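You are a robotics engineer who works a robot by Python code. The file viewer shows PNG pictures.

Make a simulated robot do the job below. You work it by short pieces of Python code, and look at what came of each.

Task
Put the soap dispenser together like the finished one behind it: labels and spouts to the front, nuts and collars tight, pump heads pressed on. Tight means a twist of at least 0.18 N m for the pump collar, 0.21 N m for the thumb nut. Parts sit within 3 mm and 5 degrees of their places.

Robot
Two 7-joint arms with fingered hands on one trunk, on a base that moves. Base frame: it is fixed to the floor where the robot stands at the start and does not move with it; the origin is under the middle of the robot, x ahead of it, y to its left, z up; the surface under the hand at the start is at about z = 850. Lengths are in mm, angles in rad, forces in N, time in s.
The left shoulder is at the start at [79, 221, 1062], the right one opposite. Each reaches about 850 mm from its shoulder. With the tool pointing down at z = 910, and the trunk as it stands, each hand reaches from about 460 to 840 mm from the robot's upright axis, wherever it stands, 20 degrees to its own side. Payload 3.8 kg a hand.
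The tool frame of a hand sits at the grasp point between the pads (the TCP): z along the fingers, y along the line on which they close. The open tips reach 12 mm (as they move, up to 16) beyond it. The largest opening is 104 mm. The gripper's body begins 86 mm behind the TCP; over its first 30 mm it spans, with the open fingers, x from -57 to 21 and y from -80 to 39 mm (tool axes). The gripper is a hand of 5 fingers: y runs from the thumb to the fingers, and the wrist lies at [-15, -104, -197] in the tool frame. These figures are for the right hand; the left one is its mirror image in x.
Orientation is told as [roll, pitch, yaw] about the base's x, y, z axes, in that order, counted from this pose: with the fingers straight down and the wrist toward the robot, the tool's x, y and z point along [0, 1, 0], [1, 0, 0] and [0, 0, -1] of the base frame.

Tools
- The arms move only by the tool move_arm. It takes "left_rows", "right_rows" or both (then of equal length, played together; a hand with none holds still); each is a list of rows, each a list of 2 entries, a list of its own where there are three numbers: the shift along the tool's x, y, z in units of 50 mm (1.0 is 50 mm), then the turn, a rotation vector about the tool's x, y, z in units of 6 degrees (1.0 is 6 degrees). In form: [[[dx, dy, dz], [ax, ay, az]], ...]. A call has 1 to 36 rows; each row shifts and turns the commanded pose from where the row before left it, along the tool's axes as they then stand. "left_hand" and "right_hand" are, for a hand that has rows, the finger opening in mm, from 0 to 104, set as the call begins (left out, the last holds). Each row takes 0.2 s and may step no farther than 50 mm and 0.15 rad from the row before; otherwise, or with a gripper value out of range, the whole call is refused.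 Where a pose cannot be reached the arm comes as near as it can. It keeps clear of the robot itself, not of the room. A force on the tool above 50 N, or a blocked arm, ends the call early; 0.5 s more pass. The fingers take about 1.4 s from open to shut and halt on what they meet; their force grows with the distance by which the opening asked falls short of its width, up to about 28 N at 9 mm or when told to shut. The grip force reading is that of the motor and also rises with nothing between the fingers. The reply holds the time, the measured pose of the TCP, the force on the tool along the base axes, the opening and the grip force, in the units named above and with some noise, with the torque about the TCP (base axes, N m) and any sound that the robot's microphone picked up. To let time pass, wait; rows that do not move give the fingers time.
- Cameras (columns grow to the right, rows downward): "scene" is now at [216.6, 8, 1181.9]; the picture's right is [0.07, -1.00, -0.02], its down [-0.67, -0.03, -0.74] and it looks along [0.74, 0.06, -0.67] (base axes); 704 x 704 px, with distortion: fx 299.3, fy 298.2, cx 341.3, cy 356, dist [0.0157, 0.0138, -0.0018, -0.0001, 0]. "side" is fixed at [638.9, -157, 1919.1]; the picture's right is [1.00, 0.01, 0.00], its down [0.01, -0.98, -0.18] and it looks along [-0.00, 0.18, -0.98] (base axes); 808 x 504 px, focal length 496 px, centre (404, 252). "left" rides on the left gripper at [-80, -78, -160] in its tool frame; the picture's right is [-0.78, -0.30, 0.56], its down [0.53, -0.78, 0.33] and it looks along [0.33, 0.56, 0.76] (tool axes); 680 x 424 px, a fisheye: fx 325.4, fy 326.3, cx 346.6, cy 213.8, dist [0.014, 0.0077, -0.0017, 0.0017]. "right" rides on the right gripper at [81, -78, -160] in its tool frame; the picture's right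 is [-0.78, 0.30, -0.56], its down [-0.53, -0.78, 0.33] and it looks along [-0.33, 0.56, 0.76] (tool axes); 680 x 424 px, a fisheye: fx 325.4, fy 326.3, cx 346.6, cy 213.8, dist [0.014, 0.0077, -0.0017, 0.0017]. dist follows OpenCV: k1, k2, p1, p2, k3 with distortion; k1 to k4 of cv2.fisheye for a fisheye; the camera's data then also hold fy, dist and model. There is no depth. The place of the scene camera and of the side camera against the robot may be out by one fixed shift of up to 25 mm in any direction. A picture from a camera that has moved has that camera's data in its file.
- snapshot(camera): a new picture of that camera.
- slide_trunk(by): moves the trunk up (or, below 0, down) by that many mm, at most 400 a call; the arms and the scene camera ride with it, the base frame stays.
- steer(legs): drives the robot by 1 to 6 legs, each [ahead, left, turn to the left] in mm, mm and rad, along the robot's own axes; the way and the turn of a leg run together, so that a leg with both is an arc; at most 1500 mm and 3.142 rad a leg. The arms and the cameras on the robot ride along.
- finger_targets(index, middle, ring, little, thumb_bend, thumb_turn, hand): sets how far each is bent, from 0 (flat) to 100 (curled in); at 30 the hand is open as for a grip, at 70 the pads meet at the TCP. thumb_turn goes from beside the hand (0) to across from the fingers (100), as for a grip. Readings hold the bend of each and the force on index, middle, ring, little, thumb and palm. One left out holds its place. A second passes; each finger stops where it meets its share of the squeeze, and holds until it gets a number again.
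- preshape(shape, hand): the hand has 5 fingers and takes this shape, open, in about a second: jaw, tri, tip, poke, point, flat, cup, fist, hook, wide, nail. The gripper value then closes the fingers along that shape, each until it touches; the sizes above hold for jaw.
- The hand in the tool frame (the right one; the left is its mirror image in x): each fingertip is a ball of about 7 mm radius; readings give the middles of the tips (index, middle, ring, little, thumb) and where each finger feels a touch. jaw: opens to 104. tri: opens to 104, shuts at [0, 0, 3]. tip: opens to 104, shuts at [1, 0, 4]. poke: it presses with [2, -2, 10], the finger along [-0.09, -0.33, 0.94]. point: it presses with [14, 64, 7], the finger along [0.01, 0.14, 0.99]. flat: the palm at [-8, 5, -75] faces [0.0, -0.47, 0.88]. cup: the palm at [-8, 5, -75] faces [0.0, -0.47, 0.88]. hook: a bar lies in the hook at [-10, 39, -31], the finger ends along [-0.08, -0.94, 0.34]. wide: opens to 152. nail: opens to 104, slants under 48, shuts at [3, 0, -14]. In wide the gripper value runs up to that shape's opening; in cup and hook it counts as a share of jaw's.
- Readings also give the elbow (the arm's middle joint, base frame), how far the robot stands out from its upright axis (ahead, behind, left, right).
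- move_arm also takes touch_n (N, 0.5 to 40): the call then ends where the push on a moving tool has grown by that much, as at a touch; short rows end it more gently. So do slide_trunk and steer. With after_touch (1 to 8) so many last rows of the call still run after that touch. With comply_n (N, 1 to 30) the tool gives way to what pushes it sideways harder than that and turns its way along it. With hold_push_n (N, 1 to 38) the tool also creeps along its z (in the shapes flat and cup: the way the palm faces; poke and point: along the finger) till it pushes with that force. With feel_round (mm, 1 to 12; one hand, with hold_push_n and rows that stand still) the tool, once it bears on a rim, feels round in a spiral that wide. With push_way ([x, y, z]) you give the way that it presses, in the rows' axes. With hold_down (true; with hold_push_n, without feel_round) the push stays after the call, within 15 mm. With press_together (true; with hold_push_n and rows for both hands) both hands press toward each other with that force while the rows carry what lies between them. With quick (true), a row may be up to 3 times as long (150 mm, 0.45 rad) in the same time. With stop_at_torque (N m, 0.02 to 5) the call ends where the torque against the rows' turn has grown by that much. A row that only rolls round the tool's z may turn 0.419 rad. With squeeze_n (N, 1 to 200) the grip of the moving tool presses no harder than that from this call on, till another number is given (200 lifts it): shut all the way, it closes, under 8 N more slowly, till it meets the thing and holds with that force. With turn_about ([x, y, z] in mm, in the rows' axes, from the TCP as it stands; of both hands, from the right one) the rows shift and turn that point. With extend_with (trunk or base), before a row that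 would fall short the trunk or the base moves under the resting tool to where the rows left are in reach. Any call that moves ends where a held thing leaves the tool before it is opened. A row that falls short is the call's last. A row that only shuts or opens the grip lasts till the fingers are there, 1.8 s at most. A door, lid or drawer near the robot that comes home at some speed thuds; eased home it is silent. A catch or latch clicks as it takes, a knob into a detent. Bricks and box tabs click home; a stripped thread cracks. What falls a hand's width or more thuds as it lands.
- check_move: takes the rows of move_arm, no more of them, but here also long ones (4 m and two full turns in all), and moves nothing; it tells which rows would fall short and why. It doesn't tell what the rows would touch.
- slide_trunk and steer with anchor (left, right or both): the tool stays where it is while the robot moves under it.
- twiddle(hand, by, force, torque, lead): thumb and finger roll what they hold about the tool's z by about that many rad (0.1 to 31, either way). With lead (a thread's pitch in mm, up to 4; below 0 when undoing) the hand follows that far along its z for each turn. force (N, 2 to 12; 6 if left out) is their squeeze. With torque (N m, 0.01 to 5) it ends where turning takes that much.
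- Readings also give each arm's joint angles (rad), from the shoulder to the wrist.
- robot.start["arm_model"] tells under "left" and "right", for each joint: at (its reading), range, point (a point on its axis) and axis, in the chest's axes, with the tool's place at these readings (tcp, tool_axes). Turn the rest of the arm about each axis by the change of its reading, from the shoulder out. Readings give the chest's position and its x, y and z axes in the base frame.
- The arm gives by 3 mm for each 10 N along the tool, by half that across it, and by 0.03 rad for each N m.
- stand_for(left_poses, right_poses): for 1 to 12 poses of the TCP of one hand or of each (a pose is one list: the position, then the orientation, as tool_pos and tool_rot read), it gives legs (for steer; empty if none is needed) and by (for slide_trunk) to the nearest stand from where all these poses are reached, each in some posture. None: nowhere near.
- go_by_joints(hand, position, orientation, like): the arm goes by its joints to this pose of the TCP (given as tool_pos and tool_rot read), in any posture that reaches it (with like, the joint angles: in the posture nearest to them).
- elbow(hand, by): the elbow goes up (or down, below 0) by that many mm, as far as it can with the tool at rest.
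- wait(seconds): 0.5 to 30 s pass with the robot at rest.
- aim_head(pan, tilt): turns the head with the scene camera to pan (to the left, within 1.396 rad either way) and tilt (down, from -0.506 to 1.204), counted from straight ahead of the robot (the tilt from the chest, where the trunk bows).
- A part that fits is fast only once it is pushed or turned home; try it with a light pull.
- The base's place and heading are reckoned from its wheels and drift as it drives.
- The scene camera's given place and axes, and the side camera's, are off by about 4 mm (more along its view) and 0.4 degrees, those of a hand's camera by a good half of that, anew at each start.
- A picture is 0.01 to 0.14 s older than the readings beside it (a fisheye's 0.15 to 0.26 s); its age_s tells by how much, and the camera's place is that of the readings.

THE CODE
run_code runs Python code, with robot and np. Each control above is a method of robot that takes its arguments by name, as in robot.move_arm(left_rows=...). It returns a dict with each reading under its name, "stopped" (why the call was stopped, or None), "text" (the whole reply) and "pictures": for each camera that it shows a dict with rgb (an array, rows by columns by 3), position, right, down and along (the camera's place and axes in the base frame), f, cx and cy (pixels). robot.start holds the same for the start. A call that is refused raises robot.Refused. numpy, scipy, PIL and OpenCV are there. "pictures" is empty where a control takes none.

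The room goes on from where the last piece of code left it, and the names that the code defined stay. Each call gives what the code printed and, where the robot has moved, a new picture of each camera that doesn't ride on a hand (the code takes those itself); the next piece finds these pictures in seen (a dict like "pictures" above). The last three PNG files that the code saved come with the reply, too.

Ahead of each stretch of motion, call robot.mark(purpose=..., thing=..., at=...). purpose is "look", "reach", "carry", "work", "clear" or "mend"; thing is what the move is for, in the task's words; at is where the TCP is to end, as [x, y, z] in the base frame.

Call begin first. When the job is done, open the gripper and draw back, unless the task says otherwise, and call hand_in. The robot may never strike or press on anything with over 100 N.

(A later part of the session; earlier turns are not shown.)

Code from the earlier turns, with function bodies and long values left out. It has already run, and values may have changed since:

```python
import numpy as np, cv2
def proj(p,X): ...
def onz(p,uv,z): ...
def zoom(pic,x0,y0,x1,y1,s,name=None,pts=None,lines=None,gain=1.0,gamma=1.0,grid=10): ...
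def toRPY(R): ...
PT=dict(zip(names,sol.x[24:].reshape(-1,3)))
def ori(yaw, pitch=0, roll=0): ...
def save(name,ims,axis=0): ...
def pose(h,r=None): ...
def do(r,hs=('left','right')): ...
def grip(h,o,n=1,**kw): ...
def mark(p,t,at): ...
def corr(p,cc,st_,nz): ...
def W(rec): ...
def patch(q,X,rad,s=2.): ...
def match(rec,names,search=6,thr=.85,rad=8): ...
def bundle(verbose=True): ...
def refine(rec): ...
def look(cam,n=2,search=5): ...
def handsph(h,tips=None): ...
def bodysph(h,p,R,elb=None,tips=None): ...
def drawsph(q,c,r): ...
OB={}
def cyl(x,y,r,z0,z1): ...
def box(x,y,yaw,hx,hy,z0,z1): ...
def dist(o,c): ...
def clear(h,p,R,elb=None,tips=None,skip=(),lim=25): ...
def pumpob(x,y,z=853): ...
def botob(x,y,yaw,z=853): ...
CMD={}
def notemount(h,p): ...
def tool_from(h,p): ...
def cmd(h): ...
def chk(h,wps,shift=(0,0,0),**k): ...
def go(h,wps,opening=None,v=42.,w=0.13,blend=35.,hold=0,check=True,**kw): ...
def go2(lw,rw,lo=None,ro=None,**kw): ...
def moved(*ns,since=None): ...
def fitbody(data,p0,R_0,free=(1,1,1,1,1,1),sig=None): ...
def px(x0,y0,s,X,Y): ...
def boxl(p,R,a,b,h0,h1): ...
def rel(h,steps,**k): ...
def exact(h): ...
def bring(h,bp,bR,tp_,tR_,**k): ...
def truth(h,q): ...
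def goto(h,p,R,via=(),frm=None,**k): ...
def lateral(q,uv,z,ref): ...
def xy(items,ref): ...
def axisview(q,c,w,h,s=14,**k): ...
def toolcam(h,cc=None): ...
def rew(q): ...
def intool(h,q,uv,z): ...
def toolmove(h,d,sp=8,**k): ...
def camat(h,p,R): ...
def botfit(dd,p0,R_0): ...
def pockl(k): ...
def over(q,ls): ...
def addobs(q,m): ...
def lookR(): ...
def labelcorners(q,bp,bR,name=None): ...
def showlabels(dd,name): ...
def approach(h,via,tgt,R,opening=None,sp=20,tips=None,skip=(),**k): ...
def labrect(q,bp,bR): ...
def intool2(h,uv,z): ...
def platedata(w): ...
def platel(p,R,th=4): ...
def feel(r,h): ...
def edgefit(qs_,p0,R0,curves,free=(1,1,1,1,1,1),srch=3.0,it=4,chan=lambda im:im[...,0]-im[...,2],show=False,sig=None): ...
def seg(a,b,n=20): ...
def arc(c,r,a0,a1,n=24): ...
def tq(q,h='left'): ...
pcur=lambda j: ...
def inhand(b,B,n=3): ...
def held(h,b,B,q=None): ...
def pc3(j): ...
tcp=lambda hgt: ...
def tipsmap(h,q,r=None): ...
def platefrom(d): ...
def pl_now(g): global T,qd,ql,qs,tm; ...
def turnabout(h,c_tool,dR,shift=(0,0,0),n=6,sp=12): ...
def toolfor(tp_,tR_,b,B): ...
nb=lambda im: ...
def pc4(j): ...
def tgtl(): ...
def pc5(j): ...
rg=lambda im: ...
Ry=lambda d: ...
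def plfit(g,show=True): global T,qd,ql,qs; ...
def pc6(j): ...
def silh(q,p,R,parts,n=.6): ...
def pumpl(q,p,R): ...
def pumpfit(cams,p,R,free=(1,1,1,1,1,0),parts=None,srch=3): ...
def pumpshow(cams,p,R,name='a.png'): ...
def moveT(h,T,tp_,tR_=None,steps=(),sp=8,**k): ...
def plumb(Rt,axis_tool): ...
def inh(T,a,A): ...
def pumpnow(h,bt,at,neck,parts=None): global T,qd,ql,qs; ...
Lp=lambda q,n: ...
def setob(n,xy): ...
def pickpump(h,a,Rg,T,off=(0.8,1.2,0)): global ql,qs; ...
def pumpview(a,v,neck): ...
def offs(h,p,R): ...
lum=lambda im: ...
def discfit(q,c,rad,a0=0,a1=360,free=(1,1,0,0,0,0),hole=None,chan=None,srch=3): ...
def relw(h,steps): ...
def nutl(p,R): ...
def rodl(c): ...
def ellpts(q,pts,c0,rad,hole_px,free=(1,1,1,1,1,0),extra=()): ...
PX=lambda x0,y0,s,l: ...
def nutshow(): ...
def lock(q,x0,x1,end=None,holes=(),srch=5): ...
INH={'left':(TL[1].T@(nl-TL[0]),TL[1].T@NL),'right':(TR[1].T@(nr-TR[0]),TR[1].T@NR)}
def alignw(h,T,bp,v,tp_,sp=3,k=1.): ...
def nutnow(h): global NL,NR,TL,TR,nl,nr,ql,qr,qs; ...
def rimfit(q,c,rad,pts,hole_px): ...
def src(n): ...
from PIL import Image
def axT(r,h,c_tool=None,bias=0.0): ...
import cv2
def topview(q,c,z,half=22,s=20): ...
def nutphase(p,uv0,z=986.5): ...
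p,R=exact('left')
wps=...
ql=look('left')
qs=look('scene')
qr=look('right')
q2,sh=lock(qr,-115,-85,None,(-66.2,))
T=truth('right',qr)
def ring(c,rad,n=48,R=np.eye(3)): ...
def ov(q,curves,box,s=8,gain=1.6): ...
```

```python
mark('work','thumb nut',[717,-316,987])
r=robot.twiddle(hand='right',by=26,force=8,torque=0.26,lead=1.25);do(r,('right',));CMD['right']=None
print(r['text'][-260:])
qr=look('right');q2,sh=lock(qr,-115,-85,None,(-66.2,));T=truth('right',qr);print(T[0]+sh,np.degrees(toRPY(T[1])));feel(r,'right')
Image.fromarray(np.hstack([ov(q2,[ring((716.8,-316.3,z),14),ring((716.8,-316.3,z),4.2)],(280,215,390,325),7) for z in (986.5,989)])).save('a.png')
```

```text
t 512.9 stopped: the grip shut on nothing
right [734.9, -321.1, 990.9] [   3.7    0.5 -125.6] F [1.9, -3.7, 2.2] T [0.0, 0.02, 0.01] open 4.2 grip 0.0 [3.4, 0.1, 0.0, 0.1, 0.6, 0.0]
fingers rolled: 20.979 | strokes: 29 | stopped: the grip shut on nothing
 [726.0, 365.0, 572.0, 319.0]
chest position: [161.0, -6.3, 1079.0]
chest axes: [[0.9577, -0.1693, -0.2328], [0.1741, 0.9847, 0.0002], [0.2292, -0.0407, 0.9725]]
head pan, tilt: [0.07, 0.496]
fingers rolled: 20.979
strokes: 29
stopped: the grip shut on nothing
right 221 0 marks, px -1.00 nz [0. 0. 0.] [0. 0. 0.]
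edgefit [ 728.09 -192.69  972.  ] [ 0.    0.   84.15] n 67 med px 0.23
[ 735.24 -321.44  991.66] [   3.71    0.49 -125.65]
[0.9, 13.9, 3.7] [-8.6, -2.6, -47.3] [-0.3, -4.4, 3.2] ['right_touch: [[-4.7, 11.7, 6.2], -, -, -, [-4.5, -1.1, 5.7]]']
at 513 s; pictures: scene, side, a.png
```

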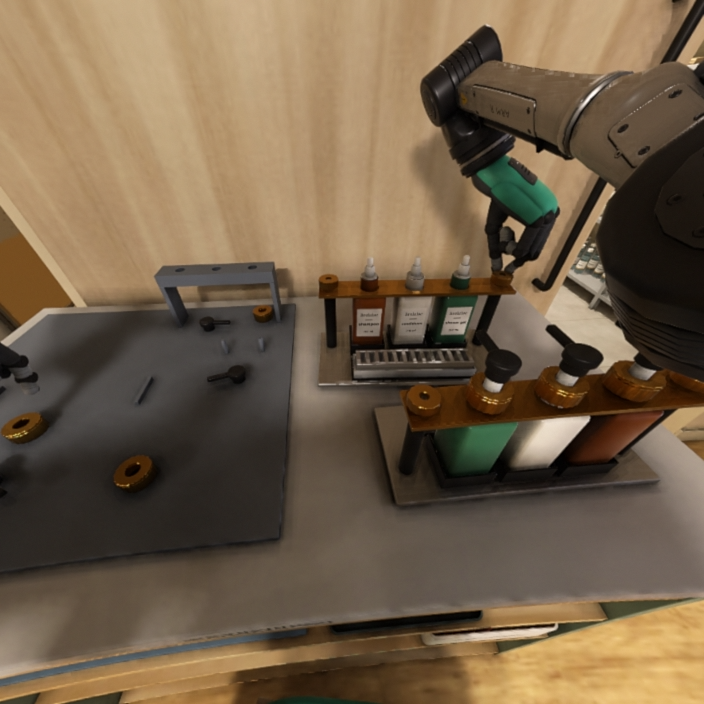

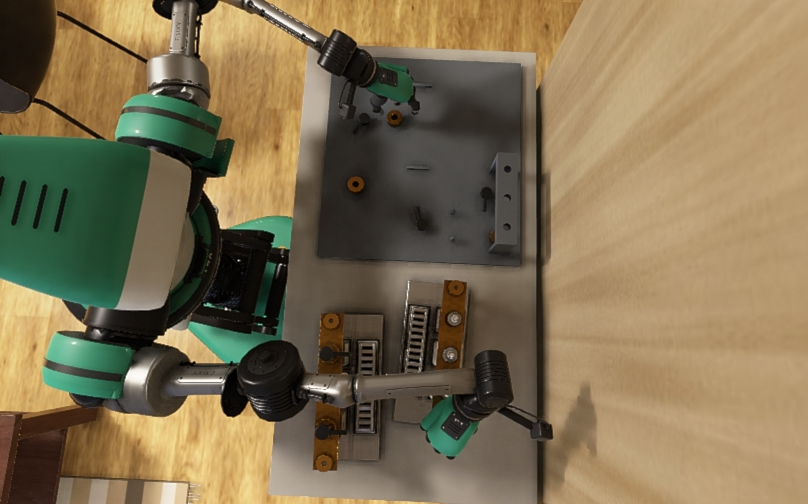

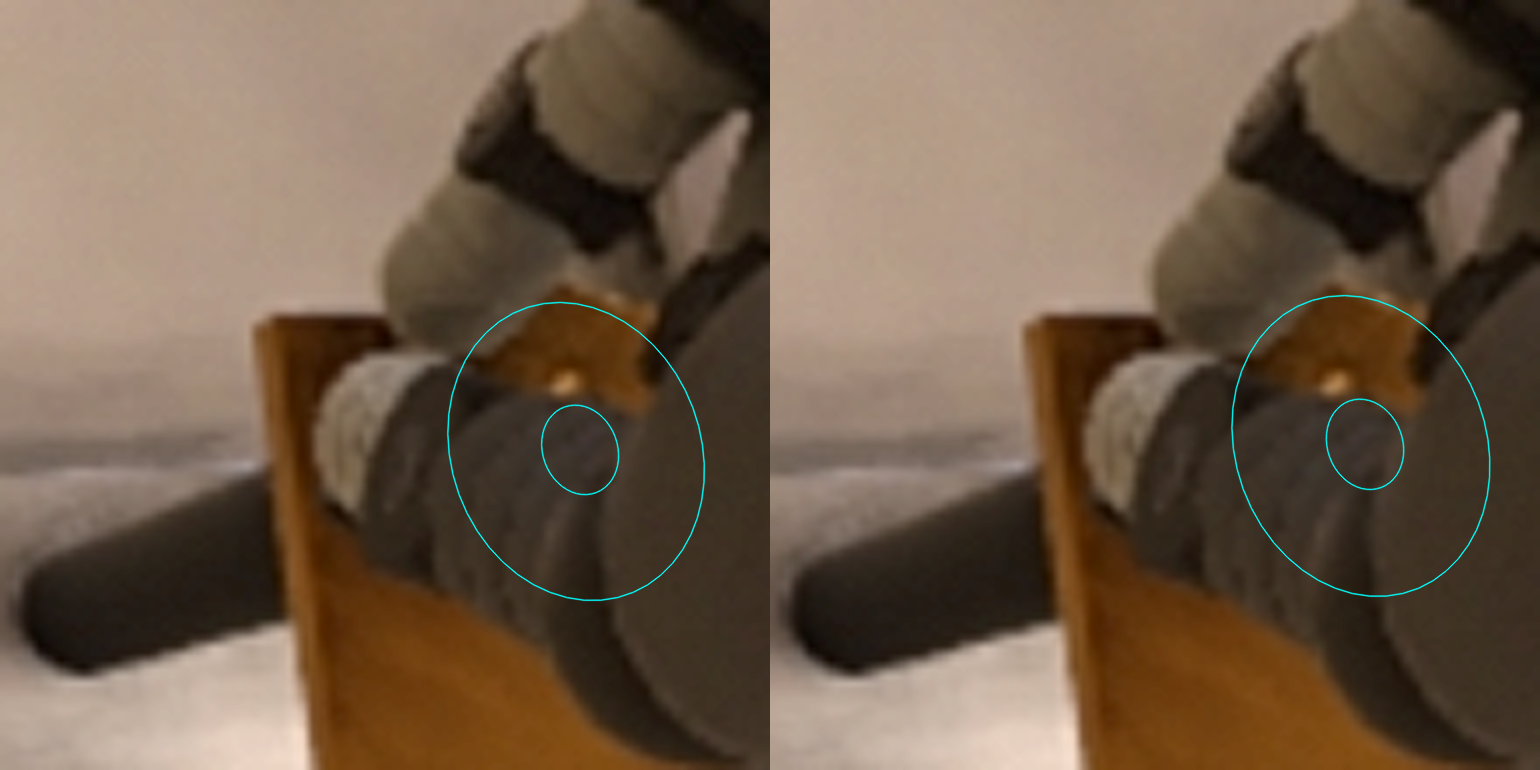

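```python
print(r['text'])
qs=look('scene');qd=look('side')
Image.fromarray(qr['rgb']).resize((1360,848),Image.LANCZOS).save('h.png')
cv=lambda z:[ring((716.8,-316.3,z),14),ring((742.6,-68,z),14)]
Image.fromarray(np.vstack([ov(qs,cv(986.5),(305,235,545,315),6,1.2),ov(qs,[],(305,235,545,315),6,1.2),ov(qs,[],(460,320,700,420),6,1.2)])).save('a.png')
Image.fromarray(ov(qd,[],(290,260,570,490),5,1.2)).save('d.png')
```

```text
t: 512.9
left_tool_pos: [620.8, 325.1, 900.0]
left_tool_rot: [-0.007, -0.003, 0.001]
left_force: [0.9, -0.5, -0.3]
left_mean force: [-0.16, -0.09, 0.12]
left_torque: [0.01, 0.0, 0.0]
left_opening: 54.0
left_grasp_force: 0.1
left_shape: tip
left_bend: [49.0, 93.0, 95.0, 96.0, 50.0, 100.0]
left_finger forces: [0.1, 0.1, 0.0, 0.0, 0.1, 0.1]
left_fingertips: [[0.4, 33.5, 4.0], [8.8, -3.3, -46.5], [24.8, -7.3, -56.6], [35.6, -8.1, -61.3], [-0.2, -34.7, 3.5]]
left_joint angles: [1.682, 1.885, -1.375, 2.286, 1.267, -1.07, 0.679]
left_elbow: [224.2, 497.3, 1084.2]
right_tool_pos: [734.9, -321.1, 990.9]
right_tool_rot: [0.065, 0.008, -2.192]
right_force: [1.9, -3.7, 2.2]
right_mean force: [1.38, -3.06, 1.13]
right_torque: [0.0, 0.02, 0.01]
right_opening: 4.2
right_grasp_force: 0.0
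right_shape: tip
right_bend: [65.0, 93.0, 95.0, 96.0, 70.0, 100.0]
right_finger forces: [3.4, 0.1, 0.0, 0.1, 0.6, 0.0]
right_fingertips: [[0.9, 13.9, 3.7], [-8.6, -2.6, -47.3], [-25.1, -7.9, -55.6], [-36.1, -8.2, -61.9], [-0.3, -4.4, 3.2]]
right_touch: [[-4.7, 11.7, 6.2], -, -, -, [-4.5, -1.1, 5.7]]
right_joint angles: [2.084, -0.098, -2.309, 0.234, -1.339, 2.028, -0.997]
right_elbow: [448.8, -228.4, 1128.9]
trunk travel left (down, up): [-158.0, 299.0]
robot x, y, heading: [122.4, 3.0, -0.173]
stands out: [726.0, 365.0, 572.0, 319.0]
chest position: [161.0, -6.3, 1079.0]
chest axes: [[0.9577, -0.1693, -0.2328], [0.1741, 0.9847, 0.0002], [0.2292, -0.0407, 0.9725]]
head pan, tilt: [0.07, 0.496]
fingers rolled: 20.979
strokes: 29
stopped: the grip shut on nothing
scene 222 13 marks, px 0.49 nz [-0.27 -0.44 -0.  ] [ 0.02  0.01 -0.  ]
at 513 s; pictures: h.png, a.png, d.png
```

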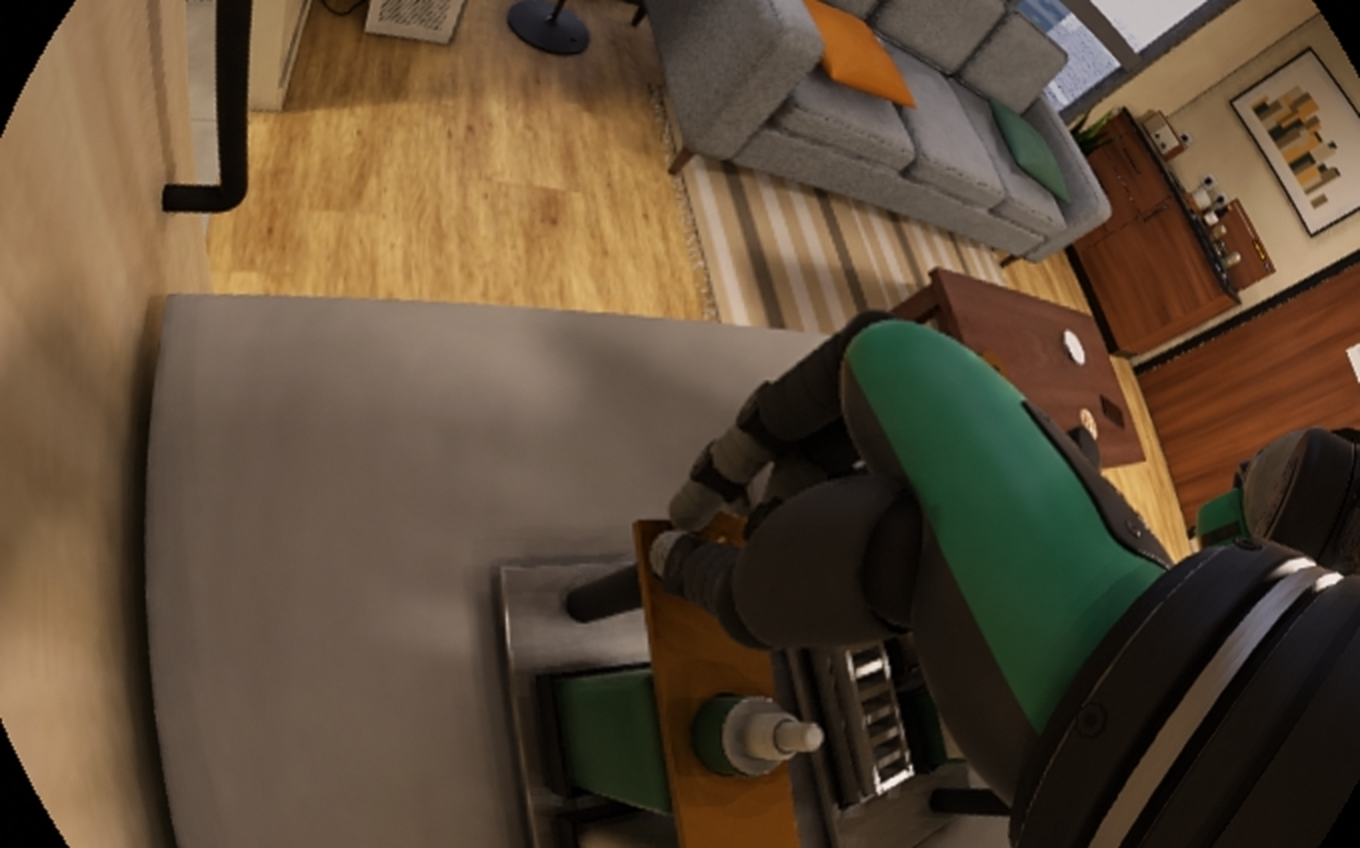

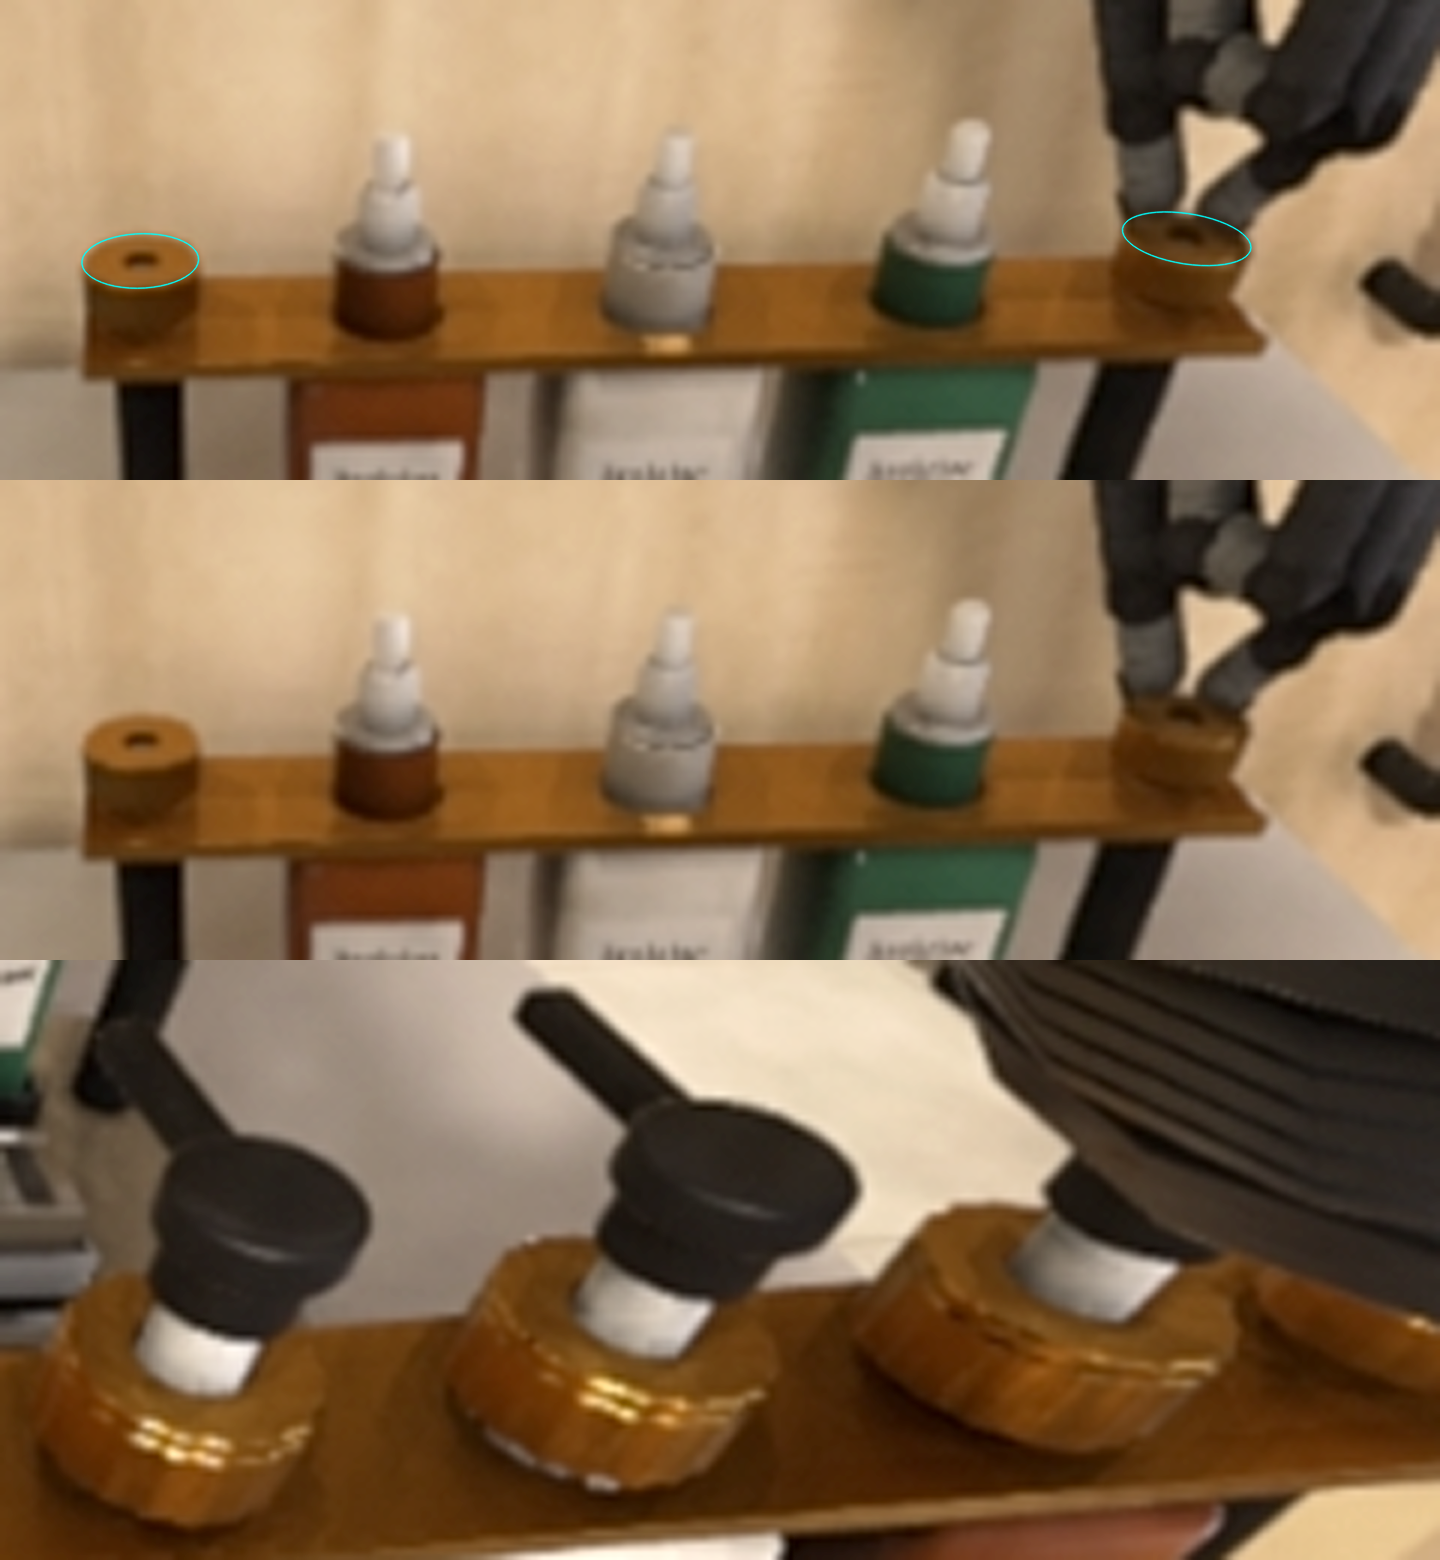

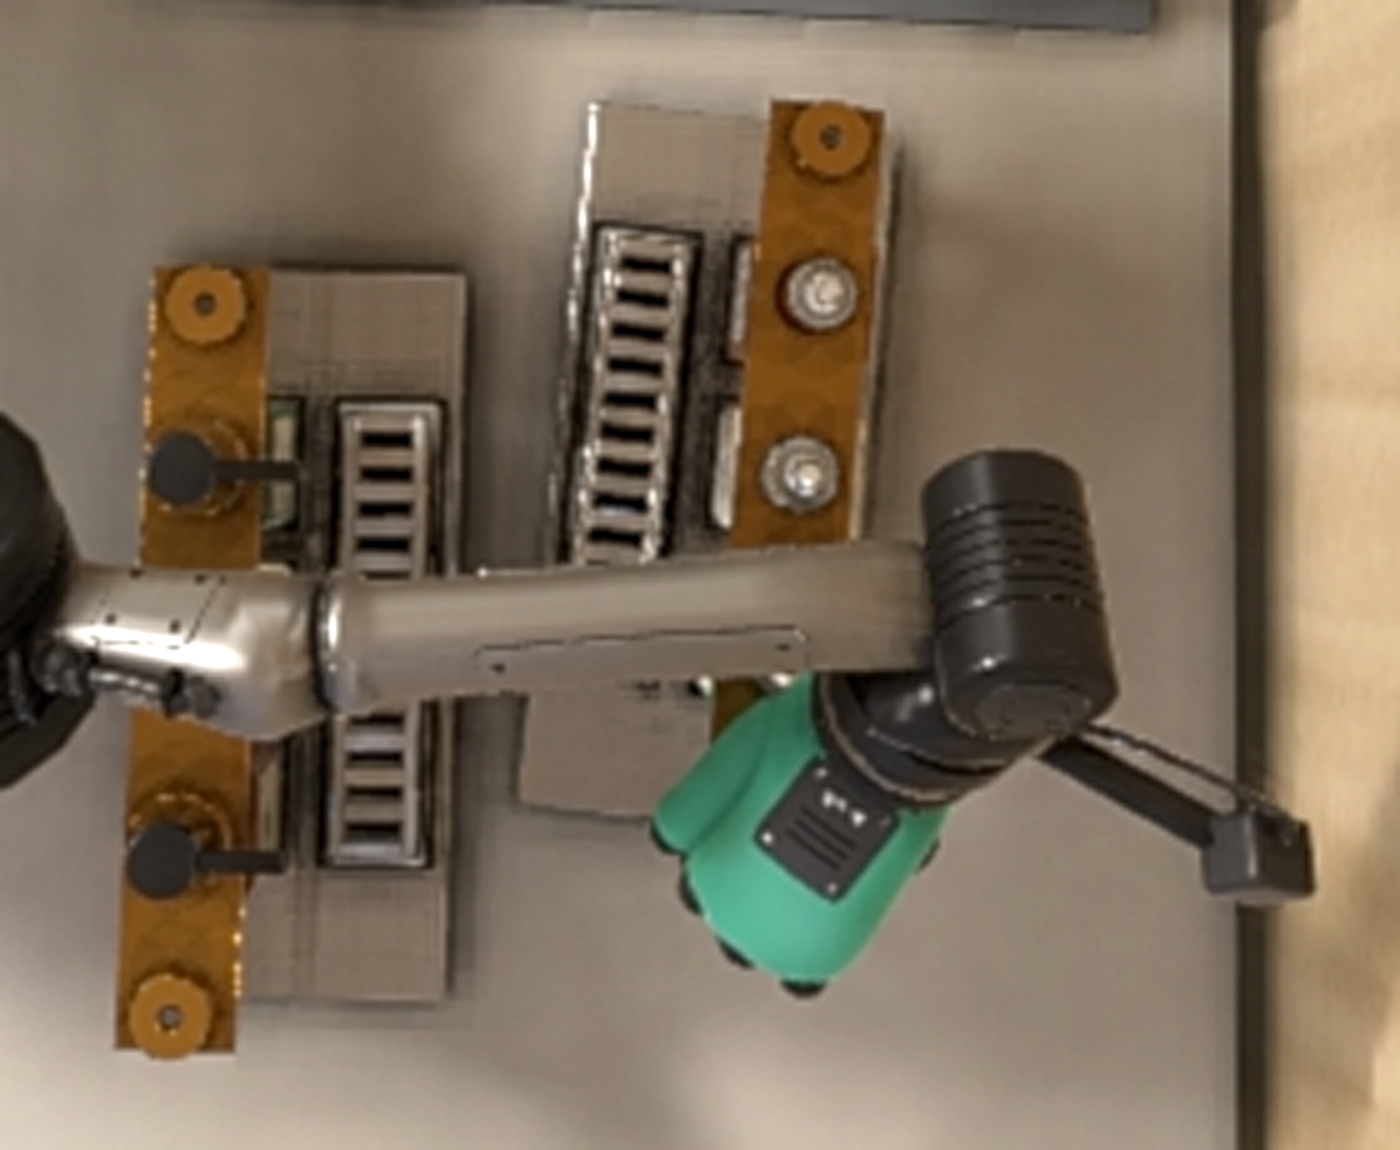

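```python
CMD['right']=None
p,R=exact('right');print(p)
w1=[(p+[1,-1.5,4],R,3),(np.array([728,-320,1006.]),ori(-112,0,2),12),(np.array([718,-318,1010.]),ori(-70),20)]
print(chk('right',w1+[(np.array([717,-316.3,1006.]),ori(15),20)]))
mark('mend','thumb nut',[717,-316,1006])
r=go('right',w1,opening=42)
```

```text
[ 734.48 -321.46  991.27]
every row is in reach | 
t 516.5 stopped: None
right [719.2, -315.1, 1009.7] [ -0.1   0.  -70. ] F [0.1, 0.5, 0.2] T [0.01, -0.04, 0.0] open 43.0 grip 0.0 [0.0, 0.1, 0.0, 0.0, 0.0, 0.0]
right joints allow a turn about the tool's z of: [0.873, -1.396]
exact [ 719.8  -314.98 1009.84] [ -0.08  -0.03 -69.96] elbow [369.6, -364.2, 1227.2]
at 517 s; pictures: scene, side
```

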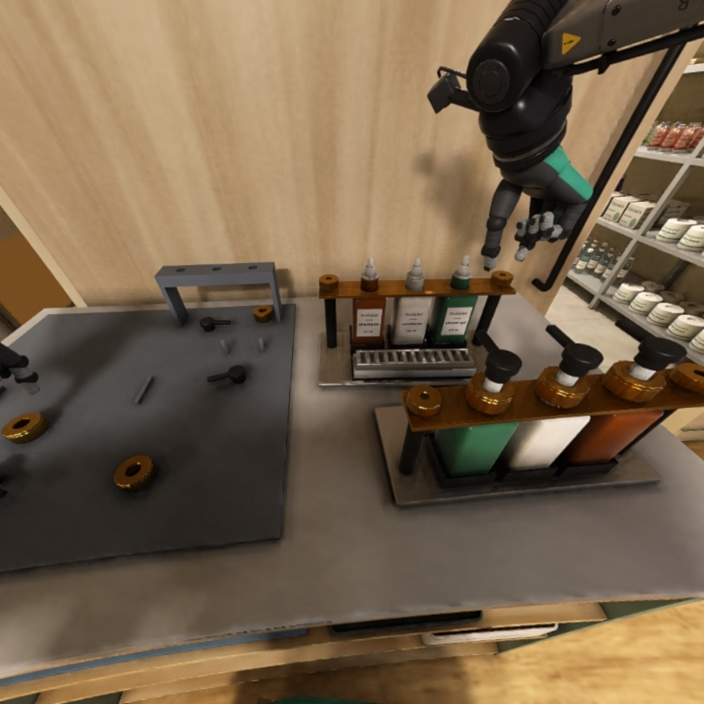

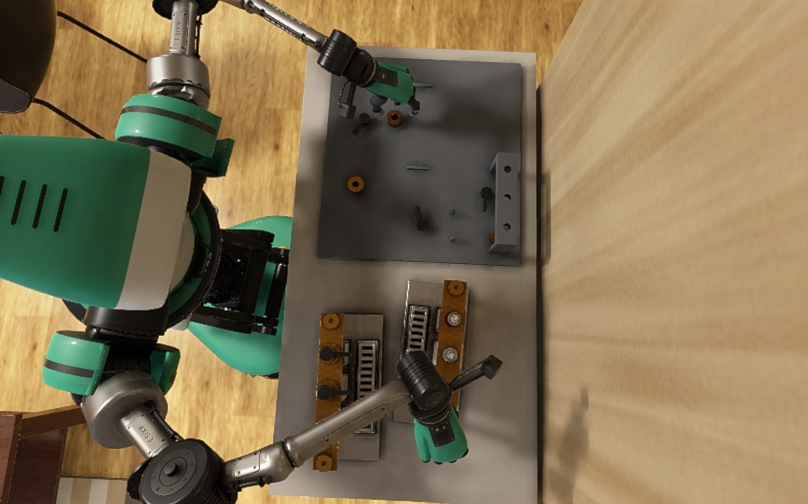

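```python
r=goto('right',[716.5,-316.5,1001],ori(5),sp=20)
qr=look('right');q2,sh=lock(qr,-115,-85,None,(-66.2,));T=truth('right',qr);print('TCP',T[0]+sh,np.degrees(toRPY(T[1])))
c=discfit(q2,(716.8,-316.3,987),13.7,0,180,hole=None);print(c)
Image.fromarray(np.hstack([ov(q2,[ring((716.8,-316.3,z),14),ring((716.8,-316.3,z),4.2)],(270,225,380,335),7) for z in (986.5,988)])).save('a.png')
print('nut in tool',T[1].T@(c-T[0]-sh))
```

```text
t 519.2 stopped: None
right [714.4, -317.7, 1000.8] [-0.1  0.2  4.8] F [-0.9, 0.4, -1.3] T [0.01, 0.01, 0.01] open 43.0 grip 0.0 [0.1, 0.0, 0.0, 0.1, 0.0, 0.0]
right joints allow a turn about the tool's z of: [2.269, -0.175]
exact [ 714.48 -318.18 1000.08] [0.01 0.18 4.8 ] elbow [305.3, -463.2, 1180.7]
right 224 4 marks, px 1.66 nz [ 1.31  0.77 -0.6 ] [ 0.08 -0.08 -0.08]
edgefit [ 727.69 -192.92  972.  ] [ 0.    0.   84.15] n 109 med px 0.64
TCP [ 717.61 -317.16  998.78] [0.15 0.04 4.71]
edgefit [ 717.92 -316.46  987.  ] [0. 0. 0.] n 35 med px 0.2
[ 717.92 -316.46  987.  ]
nut in tool [ 0.64  0.37 11.78]
at 519 s; pictures: scene, side, a.png
```

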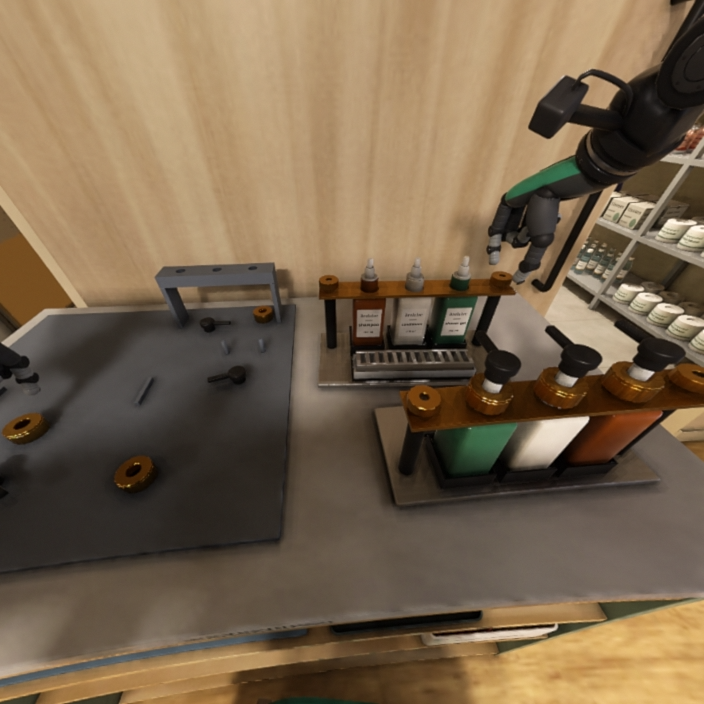

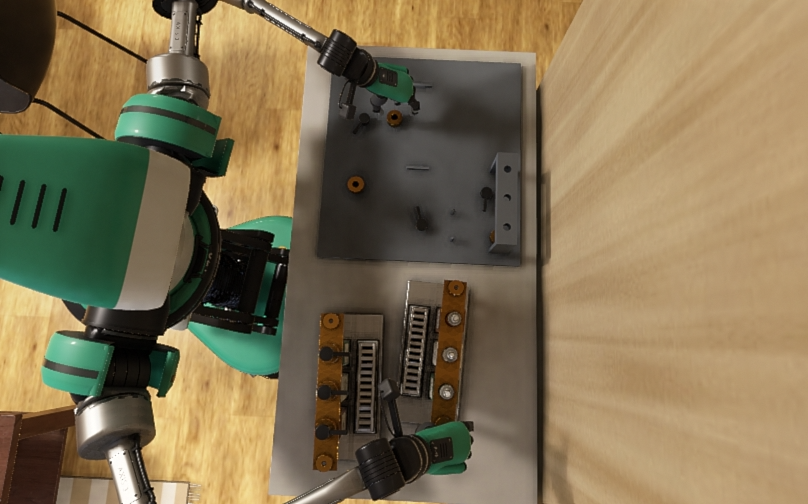

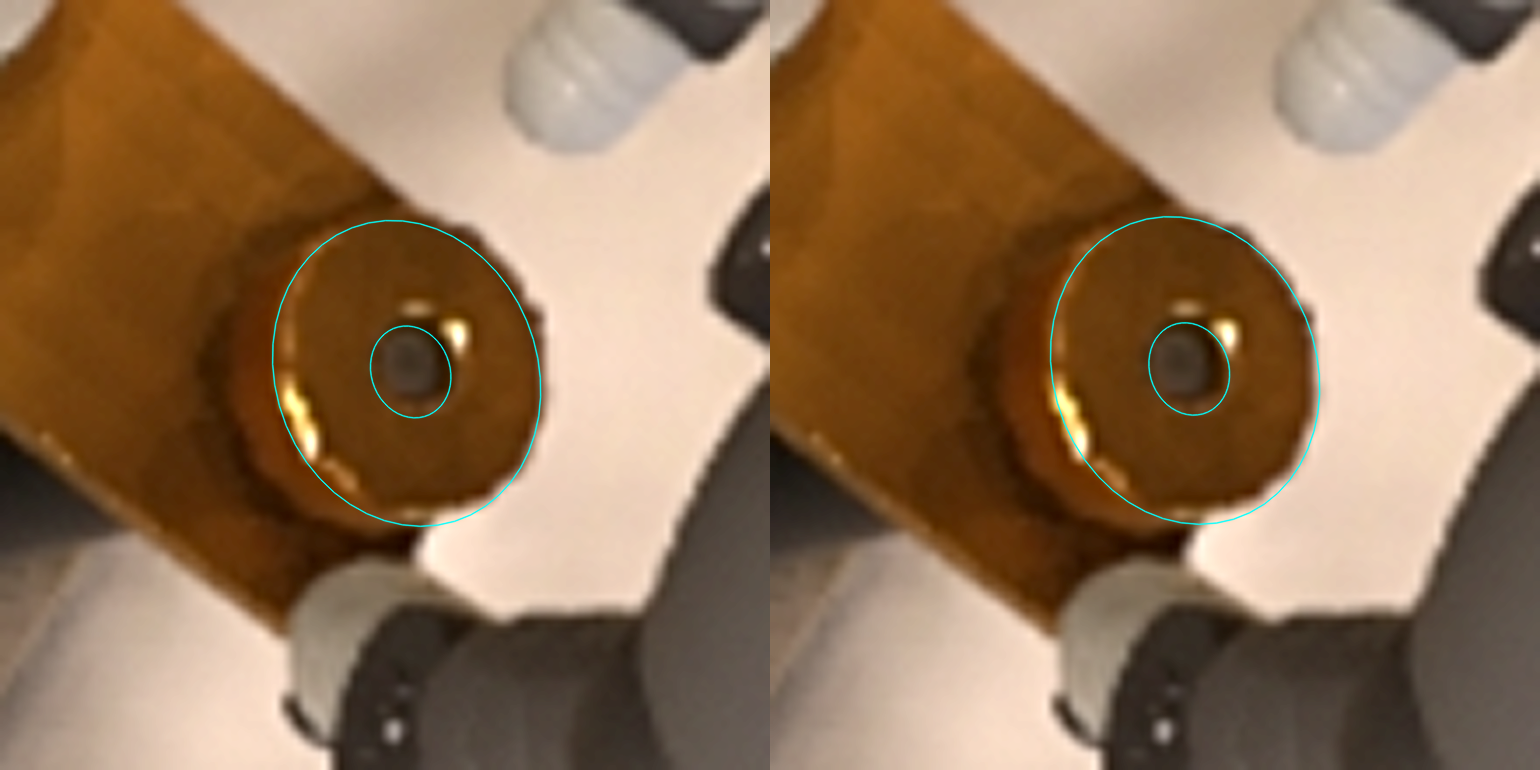

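```python
mark('work','thumb nut',[716.8,-316.3,986])
r=rel('right',[((0.2,0.6,-13.2),0,7)],opening=36)
r=grip('right',0,n=1,squeeze_n=24);feel(r,'right');print('axis torque',axT(r,'right'))
qr=look('right')
Image.fromarray(ov(qr,[],(270,225,380,335),7)).save('a.png')
```

```text
t 520.5 stopped: None
right [714.0, -315.7, 987.0] [0.1 0.2 4.7] F [0.0, -0.8, -0.1] T [0.01, -0.01, -0.01] open 33.6 grip 0.1 [0.0, 0.0, 0.0, 0.0, 0.0, 0.0]
right joints allow a turn about the tool's z of: [2.269, -0.175]
exact [ 713.47 -316.07  987.18] [0.06 0.23 4.7 ] elbow [307.6, -460.7, 1174.4]
t 521.6 stopped: None
right [714.5, -315.7, 986.5] [0.1 0.1 4.5] F [0.0, 0.3, -0.1] T [-0.04, -0.01, -0.07] open 25.3 grip 23.4 [15.3, 0.0, 0.1, 0.0, 14.9, 0.0]
right joints allow a turn about the tool's z of: [2.269, -0.175]
[-0.5, 20.2, 4.3] [-8.0, -3.3, -49.9] [1.7, -17.0, 2.3] ['right_touch: [[1.2, 15.9, 3.4], -, -, -, [-1.2, -11.8, 2.4]]']
axis torque -0.07
right 225 4 marks, px 0.23 nz [-0.11 -0.81 -0.1 ] [-0.01 -0.    0.05]
at 522 s; pictures: scene, side, a.png
```

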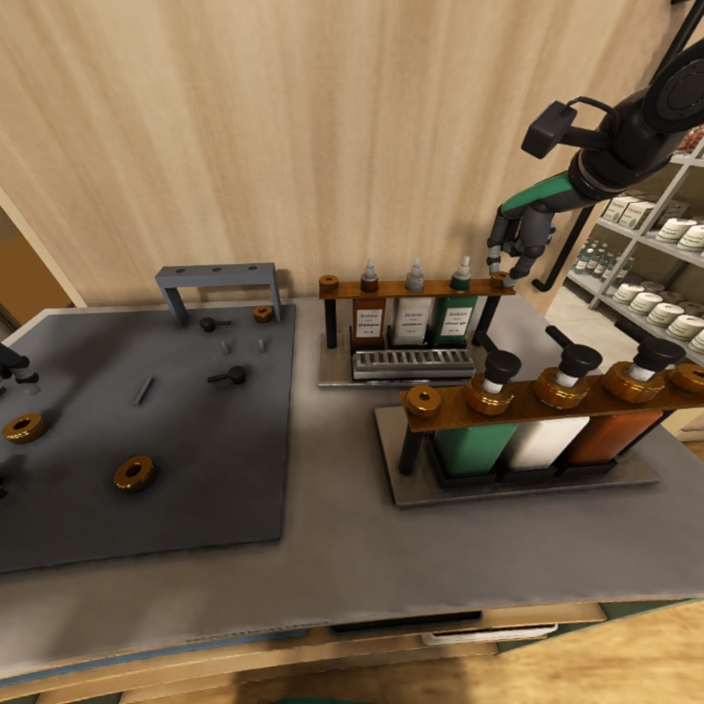

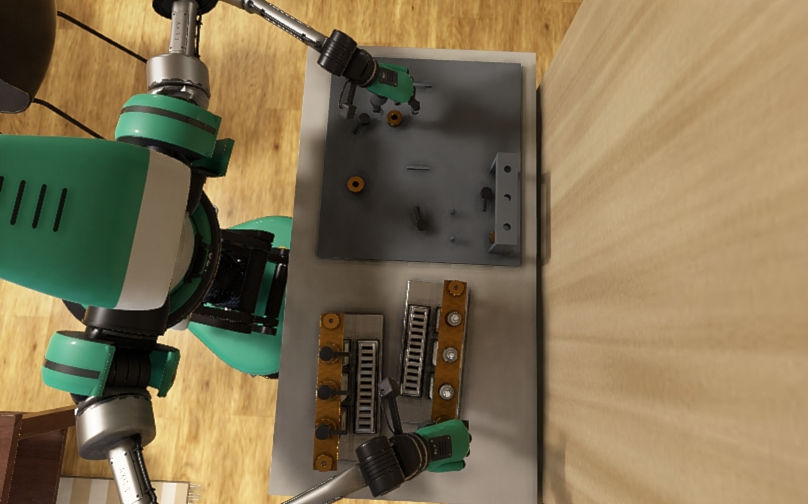

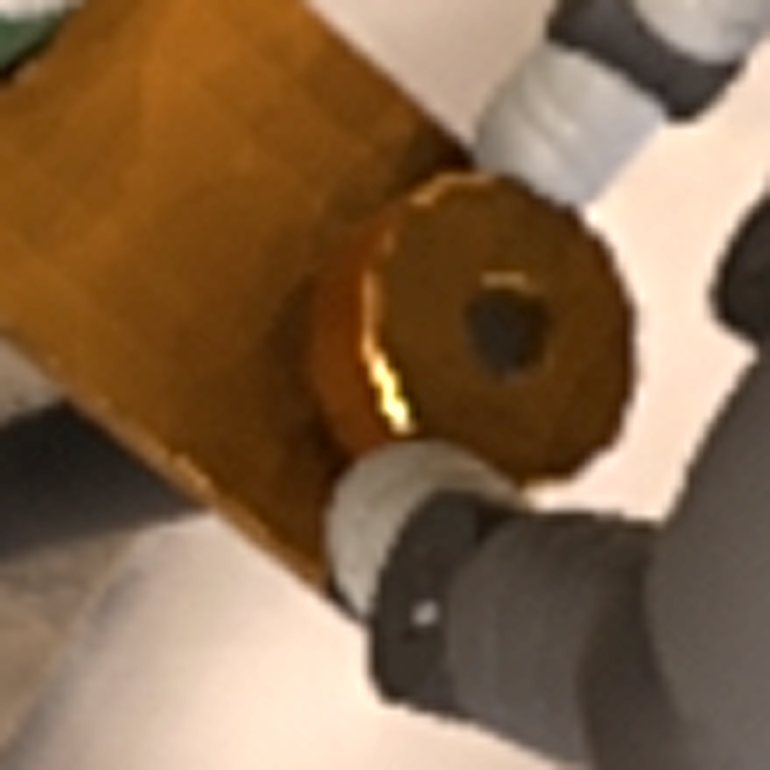

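```python
rows=[[[0,0,0],[0,0,0.35]]]*12+[[[0,0,0],[0,0,0]]]*2
r=robot.move_arm(right_rows=rows,stop_at_torque=0.33);do(r,('right',));feel(r,'right');CMD['right']=None
print('axis torque',axT(r,'right'),[l for l in r['text'].split('\n') if 'sound' in l or 'mean' in l])
qr=look('right')
Image.fromarray(ov(qr,[],(270,225,380,335),7)).save('a.png')
```

```text
t 525.7 stopped: None
right [715.5, -317.0, 988.1] [  0.1   0.1 -19.8] F [0.1, 0.4, 0.6] T [0.03, 0.0, 0.3] open 21.0 grip 23.8 [23.5, 0.0, 0.0, 0.0, 23.7, 0.0]
right joints allow a turn about the tool's z of: [1.745, -0.524]
[0.2, 17.7, 2.8] [-8.1, -1.6, -58.5] [-2.0, -16.8, 2.2] ['right_touch: [[0.1, 14.5, 3.0], -, -, -, [-2.1, -11.7, 1.5]]']
axis torque 0.3 ['left_mean force: [0.21, -0.18, 0.06]', 'right_mean force: [0.1, 1.46, 0.23]']
right 226 5 marks, px 1.46 nz [1.01 0.09 0.06] [-0.03 -0.    0.05]
at 526 s; pictures: scene, side, a.png
```

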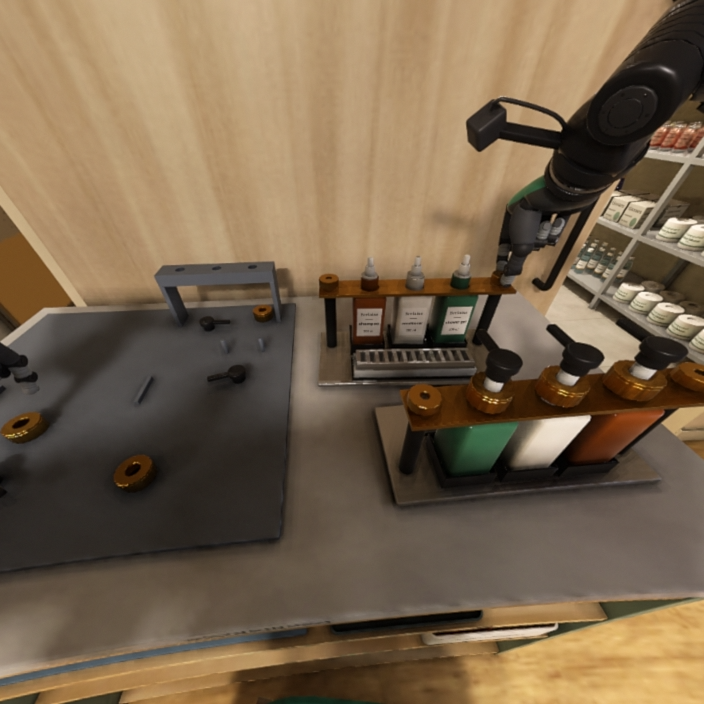

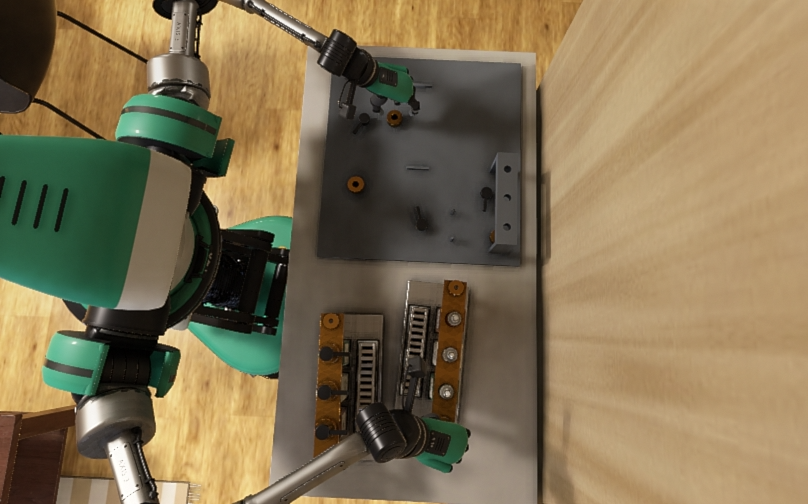

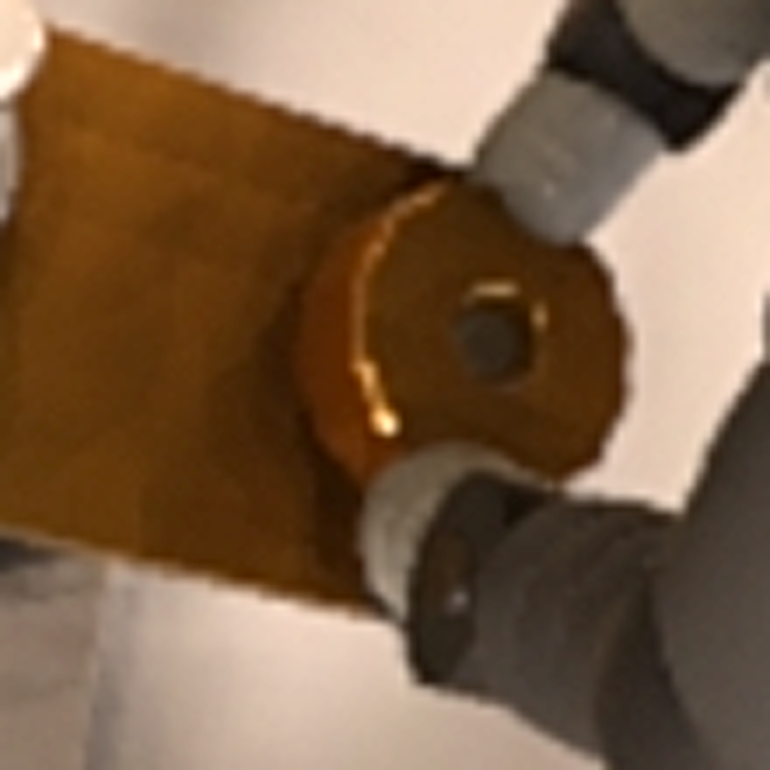

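```python
rs=[robot.snapshot(camera='right') for i in range(6)]
print([x.get('right_torque') for x in rs])
ql=look('left');T=truth('left',ql);print(T[0])
c0=np.array(onz(ql,(374,282.5),877.5)).ravel();print(c0)
ims=[]
im=topview(ql,c0,877.5,26,16);ims.append(np.clip(255*(im/255.*1.8)**0.8,0,255).astype(np.uint8))
c1=np.array(onz(ql,(669,262),877.5)).ravel();print(c1)
im=topview(ql,c1,877.5,26,16);ims.append(np.clip(255*(im/255.*1.8)**0.8,0,255).astype(np.uint8))
for im in ims:
    for rad in (7,7.5,17,18): cv2.circle(im,(416,416),int(rad*16),(0,255,255),1)
Image.fromarray(np.hstack(ims)).save('a.png')
```

```text
[None, None, None, None, None, None]
left 227 1 marks, px -1.00 nz [0. 0. 0.] [0. 0. 0.]
[622.08 324.91 899.76]
[617.52 324.05 877.5 ]
[535.79 167.2  877.5 ]
at 526 s; pictures: a.png
```

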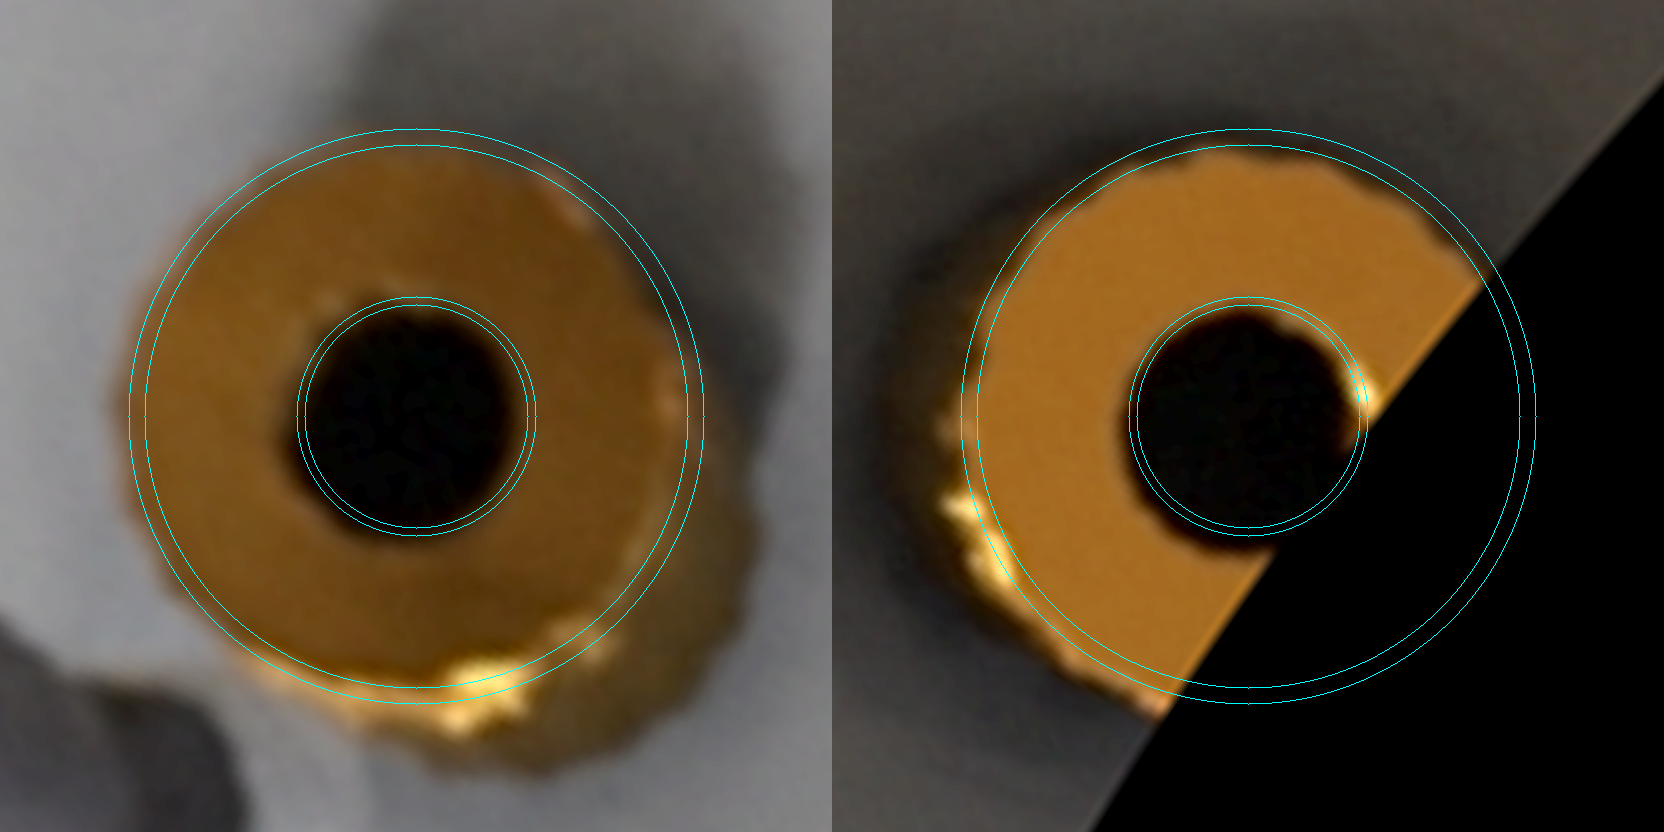

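```python
setob('nutR',cyl(716.8,-316.3,14,972,987)) if False else None
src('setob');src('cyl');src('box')
p,R=exact('right');CMD['right']=None
w=[(p+[0,0,3],R,1.6),(p+[-5,0,50],ori(-15),25)]
w2=[(np.array([665,-220,1075.]),ori(-5)),(np.array([585,-40,1050.]),ori(5)),(np.array([545,110,975.]),ori(10))]
w3=[(np.array([535.3,168,902.]),ori(10),22)]
print(chk('right',w+w2+w3))
for x in w+w2+w3: print(x[0],clear('right',x[0],x[1]))
```

```text
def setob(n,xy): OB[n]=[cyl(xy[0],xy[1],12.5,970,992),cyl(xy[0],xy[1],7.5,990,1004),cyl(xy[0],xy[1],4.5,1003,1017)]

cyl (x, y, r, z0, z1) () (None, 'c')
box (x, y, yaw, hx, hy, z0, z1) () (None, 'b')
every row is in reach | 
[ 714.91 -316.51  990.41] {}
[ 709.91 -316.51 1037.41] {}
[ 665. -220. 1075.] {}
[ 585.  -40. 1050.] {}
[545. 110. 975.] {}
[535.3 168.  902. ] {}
at 526 s; pictures: scene, side
```

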